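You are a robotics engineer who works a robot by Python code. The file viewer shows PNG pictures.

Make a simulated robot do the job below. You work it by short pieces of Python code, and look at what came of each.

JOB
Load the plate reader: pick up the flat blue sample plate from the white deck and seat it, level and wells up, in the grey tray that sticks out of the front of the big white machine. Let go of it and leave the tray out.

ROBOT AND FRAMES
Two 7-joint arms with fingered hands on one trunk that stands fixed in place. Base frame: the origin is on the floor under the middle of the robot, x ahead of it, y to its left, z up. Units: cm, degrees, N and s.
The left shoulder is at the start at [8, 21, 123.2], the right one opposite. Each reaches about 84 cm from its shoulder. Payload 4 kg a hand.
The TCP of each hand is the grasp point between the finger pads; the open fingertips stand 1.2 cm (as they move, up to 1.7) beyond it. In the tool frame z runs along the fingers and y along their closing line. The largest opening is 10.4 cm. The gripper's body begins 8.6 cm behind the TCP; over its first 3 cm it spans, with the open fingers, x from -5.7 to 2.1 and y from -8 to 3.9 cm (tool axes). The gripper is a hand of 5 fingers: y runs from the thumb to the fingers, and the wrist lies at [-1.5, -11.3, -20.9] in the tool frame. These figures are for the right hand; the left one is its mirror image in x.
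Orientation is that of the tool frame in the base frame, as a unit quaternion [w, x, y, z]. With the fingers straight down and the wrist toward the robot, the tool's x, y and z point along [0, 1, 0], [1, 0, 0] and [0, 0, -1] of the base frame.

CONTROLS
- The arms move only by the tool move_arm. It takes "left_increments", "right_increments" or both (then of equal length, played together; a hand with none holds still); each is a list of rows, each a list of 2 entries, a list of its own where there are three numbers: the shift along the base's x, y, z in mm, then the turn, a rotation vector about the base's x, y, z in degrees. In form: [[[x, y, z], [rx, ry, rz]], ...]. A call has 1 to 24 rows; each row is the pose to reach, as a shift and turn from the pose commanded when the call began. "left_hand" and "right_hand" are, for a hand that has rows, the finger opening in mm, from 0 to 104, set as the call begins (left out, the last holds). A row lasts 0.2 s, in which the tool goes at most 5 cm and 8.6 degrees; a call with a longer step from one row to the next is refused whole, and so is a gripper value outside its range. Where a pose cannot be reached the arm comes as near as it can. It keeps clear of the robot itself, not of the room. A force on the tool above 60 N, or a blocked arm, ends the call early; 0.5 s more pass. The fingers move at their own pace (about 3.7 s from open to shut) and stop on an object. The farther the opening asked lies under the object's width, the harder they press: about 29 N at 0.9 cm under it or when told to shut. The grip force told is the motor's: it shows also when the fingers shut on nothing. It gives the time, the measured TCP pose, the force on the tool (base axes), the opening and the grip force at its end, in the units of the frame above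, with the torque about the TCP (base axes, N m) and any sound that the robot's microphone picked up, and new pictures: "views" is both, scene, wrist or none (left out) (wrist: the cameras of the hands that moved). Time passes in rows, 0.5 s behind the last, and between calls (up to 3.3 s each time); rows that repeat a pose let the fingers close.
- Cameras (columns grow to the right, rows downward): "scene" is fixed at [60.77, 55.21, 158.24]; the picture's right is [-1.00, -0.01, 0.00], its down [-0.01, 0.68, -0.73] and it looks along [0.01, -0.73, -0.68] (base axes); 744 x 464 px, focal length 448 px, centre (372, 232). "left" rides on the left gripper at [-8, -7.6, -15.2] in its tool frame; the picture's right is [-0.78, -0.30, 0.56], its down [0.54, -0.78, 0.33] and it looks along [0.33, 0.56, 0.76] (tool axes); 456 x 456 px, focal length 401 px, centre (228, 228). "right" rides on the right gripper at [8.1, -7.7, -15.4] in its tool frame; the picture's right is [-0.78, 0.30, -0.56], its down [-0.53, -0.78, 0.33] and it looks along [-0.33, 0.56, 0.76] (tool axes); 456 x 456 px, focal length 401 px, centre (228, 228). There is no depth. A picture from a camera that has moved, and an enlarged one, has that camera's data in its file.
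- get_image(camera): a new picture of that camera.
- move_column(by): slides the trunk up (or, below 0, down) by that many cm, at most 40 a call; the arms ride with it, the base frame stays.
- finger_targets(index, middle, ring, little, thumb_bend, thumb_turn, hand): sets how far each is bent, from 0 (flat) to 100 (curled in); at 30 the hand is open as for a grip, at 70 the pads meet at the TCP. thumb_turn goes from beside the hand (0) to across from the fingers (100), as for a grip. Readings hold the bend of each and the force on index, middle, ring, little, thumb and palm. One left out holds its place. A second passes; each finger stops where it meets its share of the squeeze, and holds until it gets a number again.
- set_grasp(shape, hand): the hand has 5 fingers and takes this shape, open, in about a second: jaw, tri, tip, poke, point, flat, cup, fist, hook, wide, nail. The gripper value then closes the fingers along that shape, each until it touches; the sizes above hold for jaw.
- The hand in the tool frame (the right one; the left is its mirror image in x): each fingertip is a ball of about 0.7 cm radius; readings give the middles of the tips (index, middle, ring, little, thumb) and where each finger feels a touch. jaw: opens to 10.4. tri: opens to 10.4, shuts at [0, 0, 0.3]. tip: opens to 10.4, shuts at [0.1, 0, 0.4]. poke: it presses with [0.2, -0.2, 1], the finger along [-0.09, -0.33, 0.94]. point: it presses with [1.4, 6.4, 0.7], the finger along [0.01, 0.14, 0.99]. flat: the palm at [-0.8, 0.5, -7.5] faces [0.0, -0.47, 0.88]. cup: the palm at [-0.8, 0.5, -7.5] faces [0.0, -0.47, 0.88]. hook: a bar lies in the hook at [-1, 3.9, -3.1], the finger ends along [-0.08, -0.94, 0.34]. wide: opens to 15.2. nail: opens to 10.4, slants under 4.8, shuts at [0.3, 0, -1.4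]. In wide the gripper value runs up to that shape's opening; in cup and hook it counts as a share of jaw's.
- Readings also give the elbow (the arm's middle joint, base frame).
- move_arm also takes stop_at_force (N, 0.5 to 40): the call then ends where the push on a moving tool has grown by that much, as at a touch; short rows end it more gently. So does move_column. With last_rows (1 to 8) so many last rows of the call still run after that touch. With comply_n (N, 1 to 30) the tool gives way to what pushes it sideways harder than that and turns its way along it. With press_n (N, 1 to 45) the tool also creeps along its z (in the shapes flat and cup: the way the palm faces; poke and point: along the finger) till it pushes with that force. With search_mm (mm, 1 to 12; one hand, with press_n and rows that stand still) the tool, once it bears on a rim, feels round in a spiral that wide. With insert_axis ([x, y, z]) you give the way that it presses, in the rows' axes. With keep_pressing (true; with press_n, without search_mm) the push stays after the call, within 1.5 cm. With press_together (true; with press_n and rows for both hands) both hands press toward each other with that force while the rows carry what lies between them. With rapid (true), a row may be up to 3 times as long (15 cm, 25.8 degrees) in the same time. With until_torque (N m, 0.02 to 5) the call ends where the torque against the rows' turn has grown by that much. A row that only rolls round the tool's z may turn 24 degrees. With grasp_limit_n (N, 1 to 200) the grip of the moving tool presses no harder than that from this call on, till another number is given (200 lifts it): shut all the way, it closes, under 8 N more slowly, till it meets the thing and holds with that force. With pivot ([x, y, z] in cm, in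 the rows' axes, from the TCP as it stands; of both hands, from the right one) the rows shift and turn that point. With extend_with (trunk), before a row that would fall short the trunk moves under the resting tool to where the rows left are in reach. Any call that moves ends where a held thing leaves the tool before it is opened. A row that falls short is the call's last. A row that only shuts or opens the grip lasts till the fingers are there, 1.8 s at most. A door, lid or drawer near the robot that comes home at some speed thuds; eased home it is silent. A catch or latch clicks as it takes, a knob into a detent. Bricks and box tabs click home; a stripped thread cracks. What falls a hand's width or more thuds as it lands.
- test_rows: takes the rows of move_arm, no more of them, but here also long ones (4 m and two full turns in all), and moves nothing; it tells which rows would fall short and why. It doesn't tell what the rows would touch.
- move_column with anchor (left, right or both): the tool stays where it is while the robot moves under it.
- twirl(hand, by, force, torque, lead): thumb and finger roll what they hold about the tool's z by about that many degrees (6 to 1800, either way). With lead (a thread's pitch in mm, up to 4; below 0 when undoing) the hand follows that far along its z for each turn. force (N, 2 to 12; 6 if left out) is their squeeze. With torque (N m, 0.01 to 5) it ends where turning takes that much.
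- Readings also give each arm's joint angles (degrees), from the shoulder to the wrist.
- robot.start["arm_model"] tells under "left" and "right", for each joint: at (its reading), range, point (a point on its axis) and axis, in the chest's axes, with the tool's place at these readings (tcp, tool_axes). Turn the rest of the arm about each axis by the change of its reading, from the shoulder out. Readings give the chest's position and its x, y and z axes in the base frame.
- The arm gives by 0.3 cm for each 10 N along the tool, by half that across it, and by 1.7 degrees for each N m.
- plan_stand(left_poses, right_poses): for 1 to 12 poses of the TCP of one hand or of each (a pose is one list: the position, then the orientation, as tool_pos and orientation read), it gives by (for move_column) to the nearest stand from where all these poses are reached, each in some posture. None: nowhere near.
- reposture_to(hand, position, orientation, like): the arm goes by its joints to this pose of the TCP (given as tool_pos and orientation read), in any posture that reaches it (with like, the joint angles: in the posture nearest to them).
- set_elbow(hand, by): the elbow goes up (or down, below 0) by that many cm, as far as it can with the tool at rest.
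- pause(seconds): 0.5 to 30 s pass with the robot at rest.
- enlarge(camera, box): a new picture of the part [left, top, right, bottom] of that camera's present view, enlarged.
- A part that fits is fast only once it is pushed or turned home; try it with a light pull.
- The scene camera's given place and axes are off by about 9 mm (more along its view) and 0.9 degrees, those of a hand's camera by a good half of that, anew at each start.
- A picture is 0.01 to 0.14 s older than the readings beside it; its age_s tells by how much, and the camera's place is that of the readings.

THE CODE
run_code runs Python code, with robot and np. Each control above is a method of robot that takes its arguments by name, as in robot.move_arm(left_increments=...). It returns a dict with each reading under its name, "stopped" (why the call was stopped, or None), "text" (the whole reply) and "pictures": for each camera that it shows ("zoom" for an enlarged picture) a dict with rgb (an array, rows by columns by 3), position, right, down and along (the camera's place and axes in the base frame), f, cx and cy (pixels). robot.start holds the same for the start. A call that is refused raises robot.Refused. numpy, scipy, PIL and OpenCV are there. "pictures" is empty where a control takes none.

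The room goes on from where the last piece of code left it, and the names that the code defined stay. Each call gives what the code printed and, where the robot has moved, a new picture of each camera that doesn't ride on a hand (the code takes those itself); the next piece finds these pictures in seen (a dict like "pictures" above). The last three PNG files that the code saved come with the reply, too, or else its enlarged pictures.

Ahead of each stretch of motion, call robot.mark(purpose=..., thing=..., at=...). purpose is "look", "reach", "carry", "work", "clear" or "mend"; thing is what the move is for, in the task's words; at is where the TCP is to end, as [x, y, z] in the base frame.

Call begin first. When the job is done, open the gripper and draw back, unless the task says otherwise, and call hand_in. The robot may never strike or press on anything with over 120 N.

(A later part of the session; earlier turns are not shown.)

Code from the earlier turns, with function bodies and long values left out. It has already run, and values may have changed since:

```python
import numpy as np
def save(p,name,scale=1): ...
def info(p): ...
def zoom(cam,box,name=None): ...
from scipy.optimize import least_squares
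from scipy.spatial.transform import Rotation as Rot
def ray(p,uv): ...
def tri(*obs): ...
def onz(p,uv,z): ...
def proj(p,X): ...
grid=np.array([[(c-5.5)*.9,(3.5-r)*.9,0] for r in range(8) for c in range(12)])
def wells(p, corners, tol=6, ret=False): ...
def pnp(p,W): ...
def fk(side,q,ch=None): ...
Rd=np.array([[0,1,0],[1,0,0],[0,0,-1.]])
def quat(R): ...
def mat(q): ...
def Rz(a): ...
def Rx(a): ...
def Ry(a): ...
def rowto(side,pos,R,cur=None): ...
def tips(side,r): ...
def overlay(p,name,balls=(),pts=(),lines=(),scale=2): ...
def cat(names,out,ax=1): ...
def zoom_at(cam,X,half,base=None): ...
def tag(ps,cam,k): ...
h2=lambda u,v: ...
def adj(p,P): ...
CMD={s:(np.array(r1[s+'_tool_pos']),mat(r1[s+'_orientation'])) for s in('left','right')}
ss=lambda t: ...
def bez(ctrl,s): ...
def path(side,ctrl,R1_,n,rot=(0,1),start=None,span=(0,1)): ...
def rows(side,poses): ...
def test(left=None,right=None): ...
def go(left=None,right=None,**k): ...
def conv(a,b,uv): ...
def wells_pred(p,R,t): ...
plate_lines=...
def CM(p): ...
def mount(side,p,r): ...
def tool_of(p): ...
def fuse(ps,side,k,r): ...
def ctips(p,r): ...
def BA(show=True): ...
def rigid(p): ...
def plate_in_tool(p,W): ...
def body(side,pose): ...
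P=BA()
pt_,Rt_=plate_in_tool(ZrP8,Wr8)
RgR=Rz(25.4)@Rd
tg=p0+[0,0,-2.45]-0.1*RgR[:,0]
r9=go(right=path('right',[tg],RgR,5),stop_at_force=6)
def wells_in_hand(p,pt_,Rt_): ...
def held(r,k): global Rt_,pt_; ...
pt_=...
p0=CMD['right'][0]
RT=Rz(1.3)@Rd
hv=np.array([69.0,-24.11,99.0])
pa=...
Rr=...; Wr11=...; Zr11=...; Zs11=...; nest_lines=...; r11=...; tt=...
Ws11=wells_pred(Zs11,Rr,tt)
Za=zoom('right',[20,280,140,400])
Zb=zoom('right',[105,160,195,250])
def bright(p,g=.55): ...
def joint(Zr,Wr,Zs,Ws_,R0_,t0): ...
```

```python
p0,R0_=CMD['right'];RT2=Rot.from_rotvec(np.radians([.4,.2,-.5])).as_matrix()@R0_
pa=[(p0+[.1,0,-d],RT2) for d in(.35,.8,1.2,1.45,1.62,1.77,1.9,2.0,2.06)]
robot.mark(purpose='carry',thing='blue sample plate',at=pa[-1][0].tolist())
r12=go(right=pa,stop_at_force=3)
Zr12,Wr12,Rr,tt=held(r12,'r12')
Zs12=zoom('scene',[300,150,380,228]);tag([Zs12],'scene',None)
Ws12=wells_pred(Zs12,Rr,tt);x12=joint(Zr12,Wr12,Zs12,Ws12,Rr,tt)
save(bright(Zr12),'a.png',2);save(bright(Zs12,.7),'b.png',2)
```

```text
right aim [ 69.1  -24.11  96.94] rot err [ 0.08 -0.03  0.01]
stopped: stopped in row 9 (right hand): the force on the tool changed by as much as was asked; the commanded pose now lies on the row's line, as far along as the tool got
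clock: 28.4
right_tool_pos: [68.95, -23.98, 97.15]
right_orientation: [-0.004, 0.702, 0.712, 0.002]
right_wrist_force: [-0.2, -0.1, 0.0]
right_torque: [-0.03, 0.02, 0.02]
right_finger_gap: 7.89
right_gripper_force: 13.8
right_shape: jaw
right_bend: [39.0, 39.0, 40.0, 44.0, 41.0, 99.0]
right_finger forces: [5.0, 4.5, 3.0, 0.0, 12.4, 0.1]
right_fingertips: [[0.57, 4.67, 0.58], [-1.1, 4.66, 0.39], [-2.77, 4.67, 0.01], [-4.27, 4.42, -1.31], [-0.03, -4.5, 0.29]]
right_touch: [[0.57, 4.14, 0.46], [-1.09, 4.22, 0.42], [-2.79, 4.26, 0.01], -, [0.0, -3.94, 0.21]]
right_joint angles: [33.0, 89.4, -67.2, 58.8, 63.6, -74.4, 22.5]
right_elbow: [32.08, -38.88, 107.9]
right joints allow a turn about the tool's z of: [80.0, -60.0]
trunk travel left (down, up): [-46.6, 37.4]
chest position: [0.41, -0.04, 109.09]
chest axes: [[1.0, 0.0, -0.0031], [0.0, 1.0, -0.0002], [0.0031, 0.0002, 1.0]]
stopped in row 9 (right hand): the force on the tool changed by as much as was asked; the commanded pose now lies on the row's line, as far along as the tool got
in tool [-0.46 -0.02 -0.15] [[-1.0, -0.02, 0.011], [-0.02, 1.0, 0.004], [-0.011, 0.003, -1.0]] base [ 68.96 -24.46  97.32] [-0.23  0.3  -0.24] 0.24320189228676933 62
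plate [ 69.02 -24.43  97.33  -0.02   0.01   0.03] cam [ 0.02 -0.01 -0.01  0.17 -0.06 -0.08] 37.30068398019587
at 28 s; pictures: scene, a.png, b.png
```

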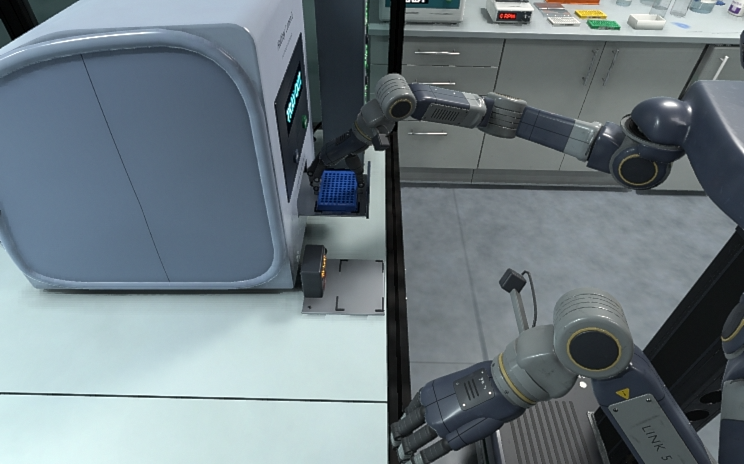

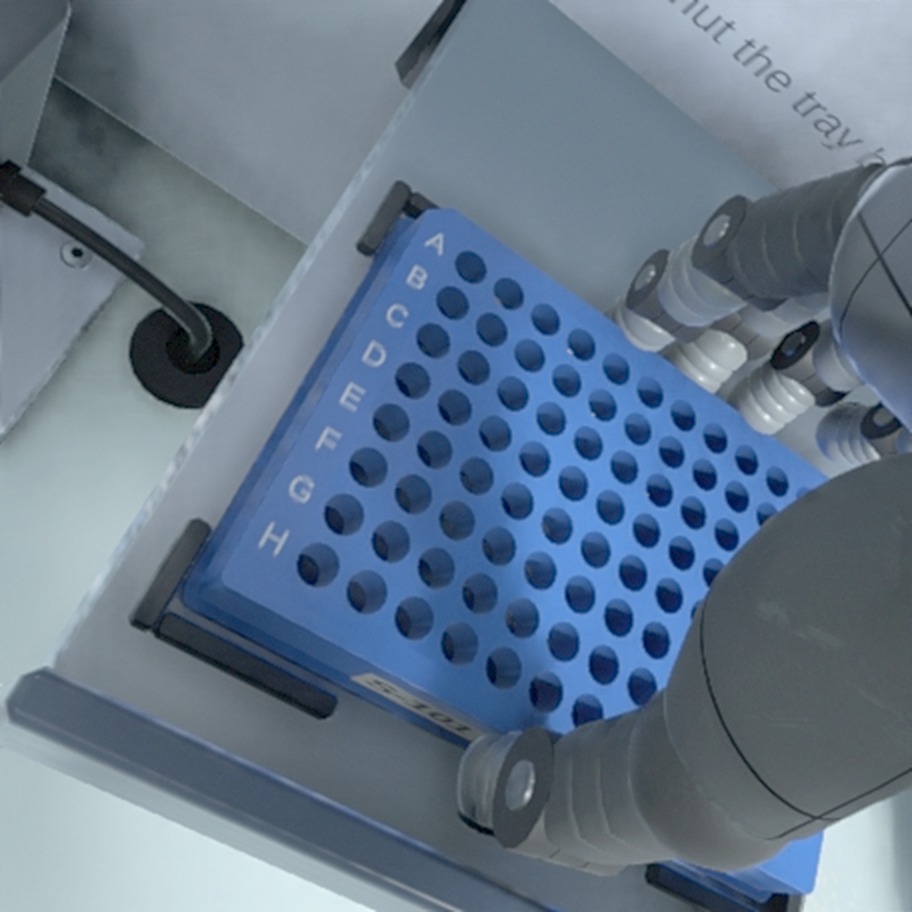

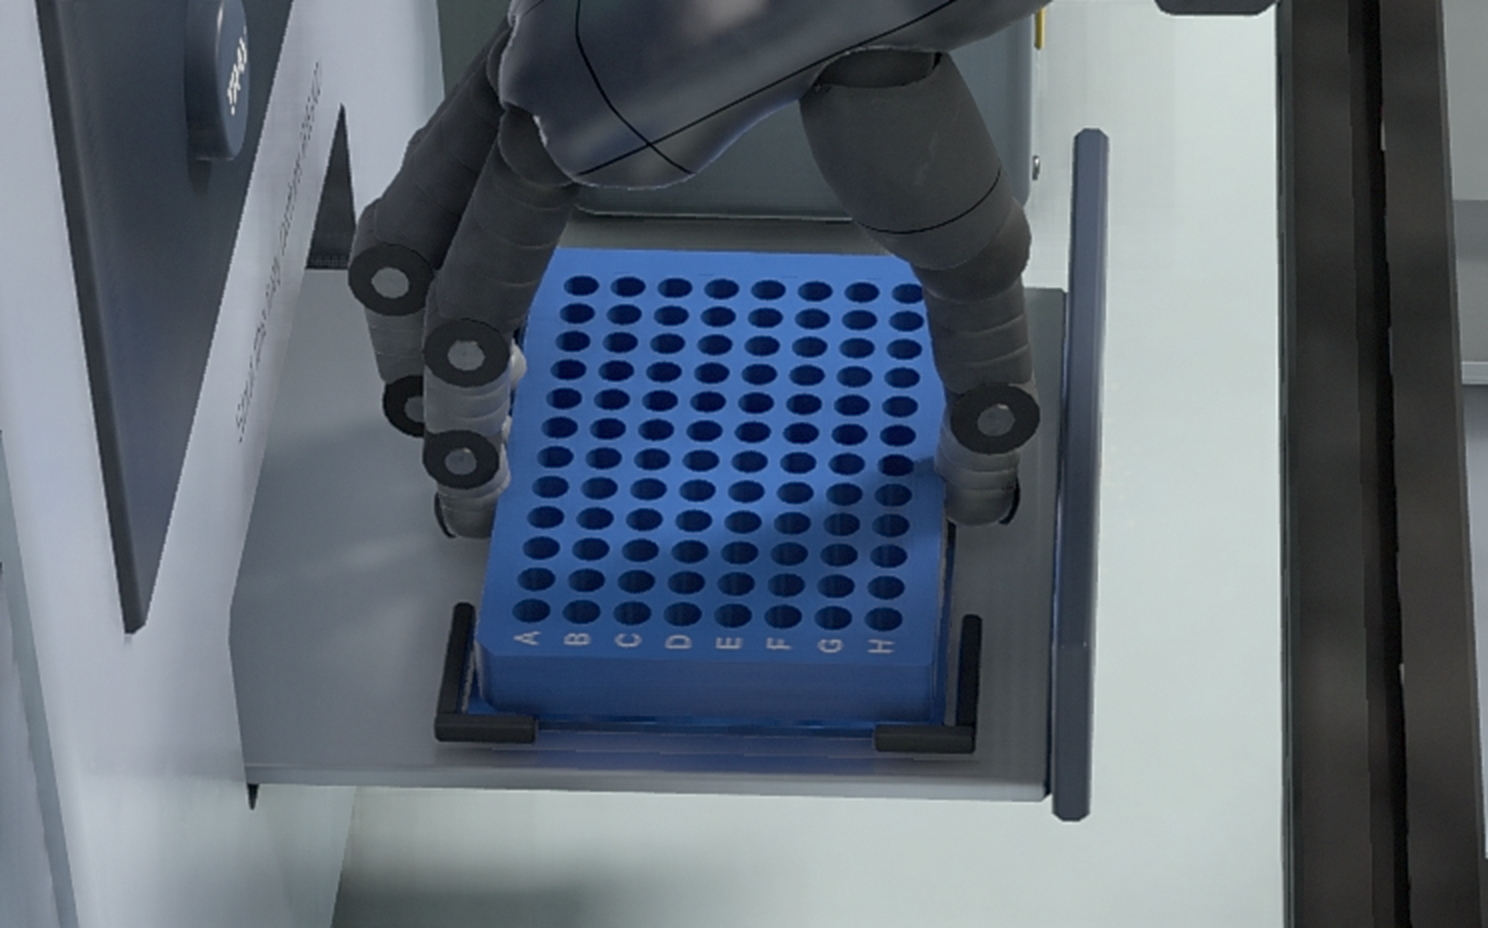

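```python
p0,R0_=CMD['right'];end=np.array([53,-24,104.])
robot.mark(purpose='clear',thing='blue sample plate',at=end.tolist())
r13=go(right=[(p0,R0_)],right_hand=86)
if not r13['stopped'] and max(r13['right_finger forces'])<0.8:
    pa=path('right',[p0+[.2,0,4],p0+[.3,0,7],p0+[0,0,7.5],end],R0_,12)
    print([p for p,_ in pa])
    if test(right=pa):
        r14=go(right=pa)
        Zs14=zoom('scene',[290,145,390,230]);tag([Zs14],'scene',None)
        Ws14=wells_pred(Zs14,Rz(-90),x12[:3]);Rr,tt,e,n=pnp(adj(Zs14,P),Ws14);print(tt,Rot.from_matrix(Rr@Rz(90)).as_euler('xyz',degrees=True),e,n)
        R14=robot.get_image(camera='right')['pictures']['right'];Zr14=zoom_at('right',[69,-24.5,97],115,R14)
        save(bright(Zs14,.7),'a.png',2);save(bright(Zr14,.7),'b.png',2);save(zoom('scene',[255,30,345,210]),'c.png',1)
```

```text
right aim [ 68.95 -23.98  97.15] rot err [ 0.08 -0.08 -0.  ]
stopped: None
clock: 29.5
right_tool_pos: [68.95, -23.99, 97.17]
right_orientation: [-0.004, 0.702, 0.712, 0.003]
right_wrist_force: [-0.4, -0.5, 0.6]
right_mean force: [0.16, -0.02, -0.38]
right_torque: [0.0, -0.02, 0.01]
right_finger_gap: 8.58
right_gripper_force: 0.1
right_shape: jaw
right_bend: [38.0, 37.0, 37.0, 37.0, 37.0, 98.0]
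right_finger forces: [0.1, 0.1, 0.0, 0.0, 0.0, 0.0]
right_fingertips: [[0.63, 4.92, 0.48], [-1.04, 5.0, 0.34], [-2.79, 4.95, 0.01], [-4.17, 5.19, -1.59], [0.04, -5.15, 0.35]]
right_joint angles: [33.0, 89.4, -67.1, 58.8, 63.6, -74.4, 22.5]
right_elbow: [31.94, -39.23, 108.29]
right joints allow a turn about the tool's z of: [80.0, -60.0]
trunk travel left (down, up): [-46.6, 37.4]
chest position: [0.41, -0.04, 109.09]
chest axes: [[1.0, 0.0, -0.0031], [0.0, 1.0, -0.0002], [0.0031, 0.0002, 1.0]]
[array([ 68.97, -23.98,  97.57]), array([ 69.02, -23.98,  98.74]), array([ 69.04, -23.98, 100.51]), array([ 68.52, -23.98, 102.63]), array([ 66.39, -23.98, 103.84]), array([ 63.75, -23.99, 104.16]), array([ 61.08, -23.99, 104.22]), array([ 58.57, -23.99, 104.19]), array([ 56.36, -24.  , 104.13]), array([ 54.59, -24.  , 104.06]), array([ 53.42, -24.  , 104.02]), array([ 53., -24., 104.])]
every row is in reach
right fingertips at the last pose, as now bent (base frame): [[57.9, -23.4, 103.5], [58.0, -25.1, 103.5], [58.0, -26.8, 103.9], [58.1, -28.2, 105.5], [47.9, -24.1, 103.7]]
right aim [ 53. -24. 104.] rot err [ 0.   -0.16 -0.16]
stopped: None
clock: 32.3
right_tool_pos: [52.99, -23.94, 103.92]
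right_orientation: [-0.003, 0.703, 0.711, 0.003]
right_wrist_force: [-0.2, 0.1, 0.7]
right_torque: [-0.03, -0.01, -0.01]
right_finger_gap: 8.64
right_gripper_force: 0.1
right_shape: jaw
right_bend: [37.0, 37.0, 37.0, 37.0, 37.0, 98.0]
right_finger forces: [0.1, 0.0, 0.0, 0.0, 0.1, 0.1]
right_fingertips: [[0.63, 5.02, 0.54], [-1.04, 5.0, 0.34], [-2.79, 4.95, 0.01], [-4.17, 5.19, -1.59], [0.04, -5.15, 0.35]]
right_joint angles: [52.5, 92.9, -58.0, 95.8, 71.8, -92.8, 37.9]
right_elbow: [25.19, -45.75, 109.65]
right joints allow a turn about the tool's z of: [50.0, -110.0]
trunk travel left (down, up): [-46.6, 37.4]
chest position: [0.36, -0.07, 109.08]
chest axes: [[1.0, 0.0, -0.0026], [0.0, 1.0, 0.0], [0.0026, 0.0, 1.0]]
[ 68.99 -24.44  97.33] [-0.   -0.05  0.12] 0.06067855940597985 96
at 32 s; pictures: scene, a.png, b.png, c.png
```

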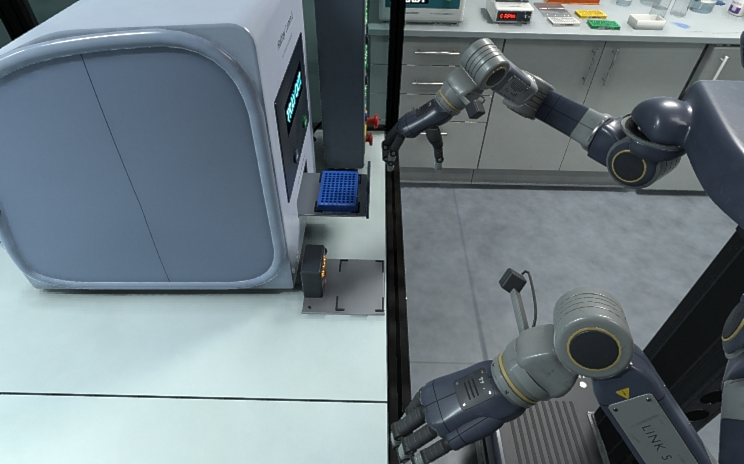

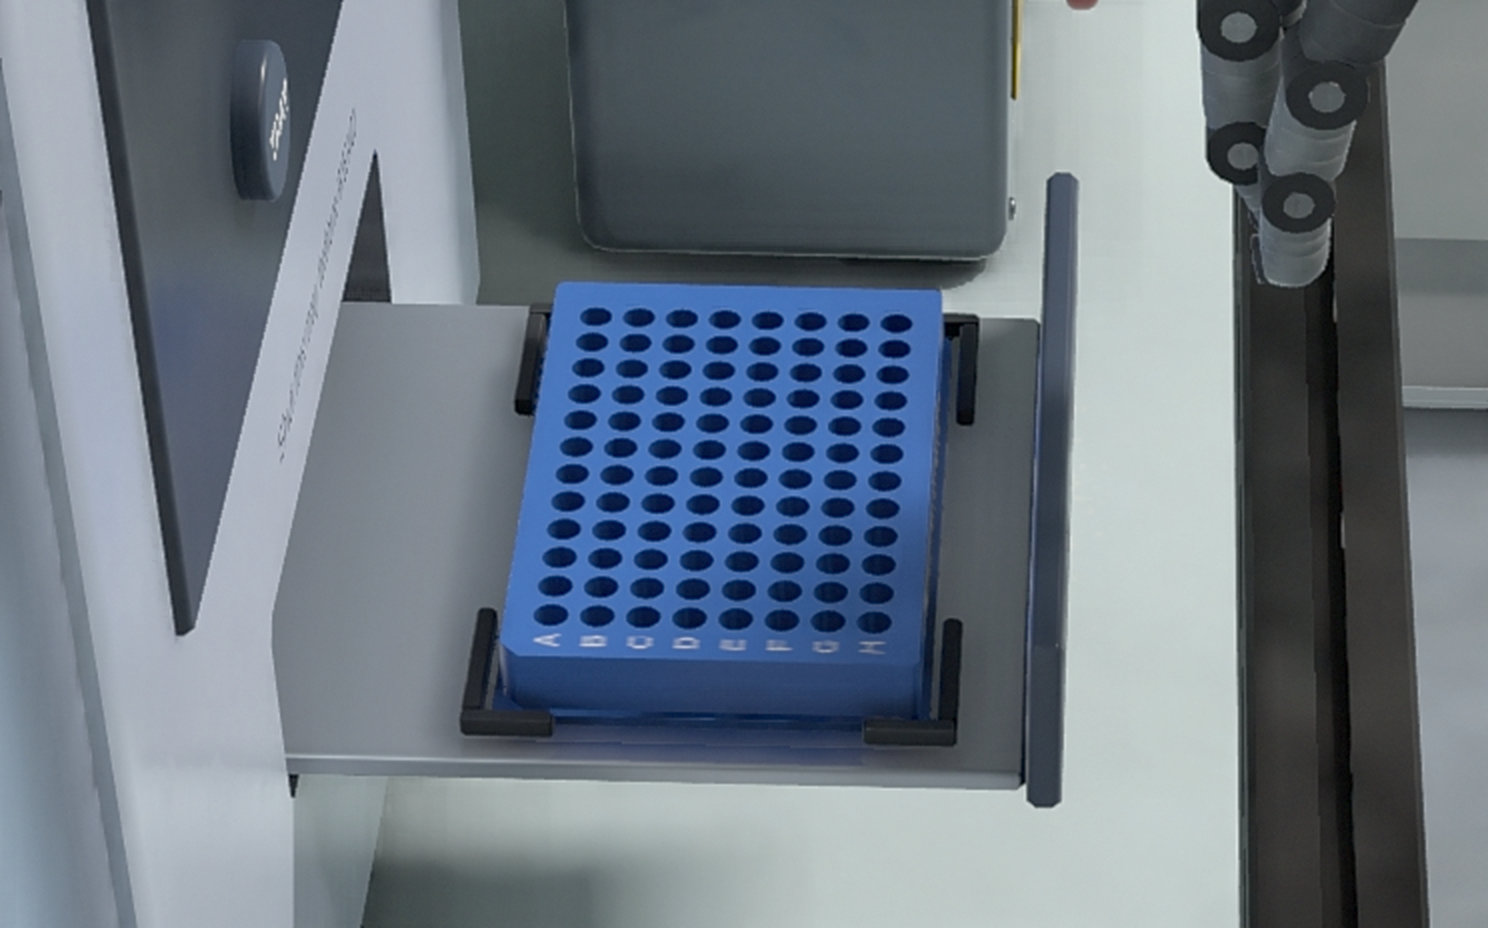

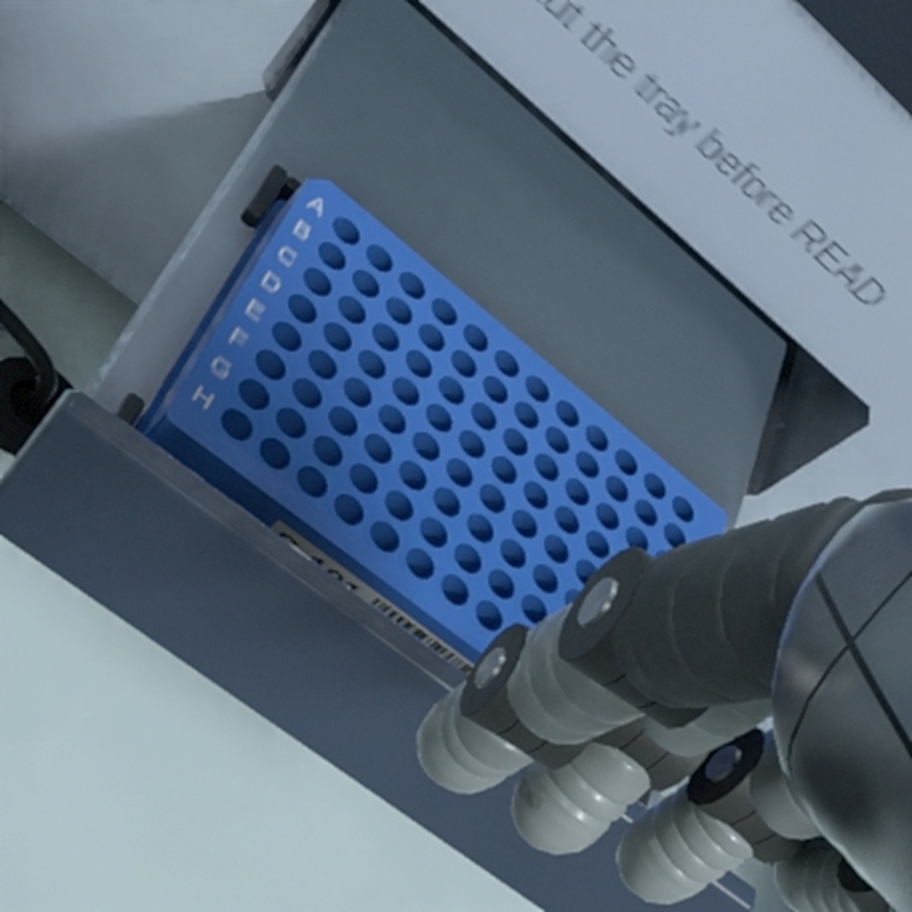

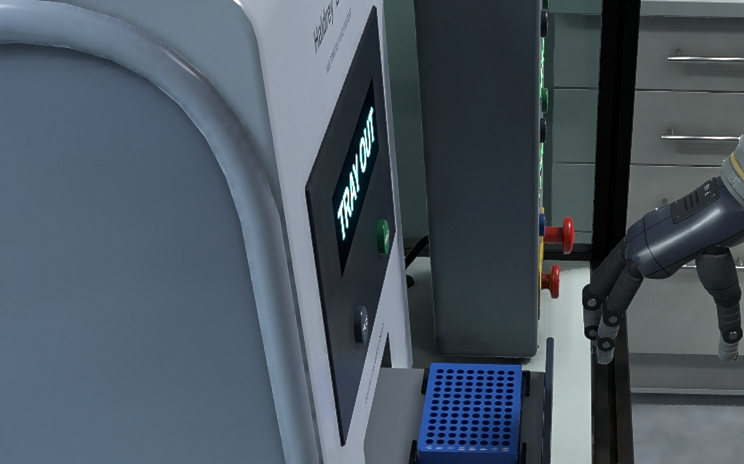

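Request:
hand_in()

```text
Handed in.
```

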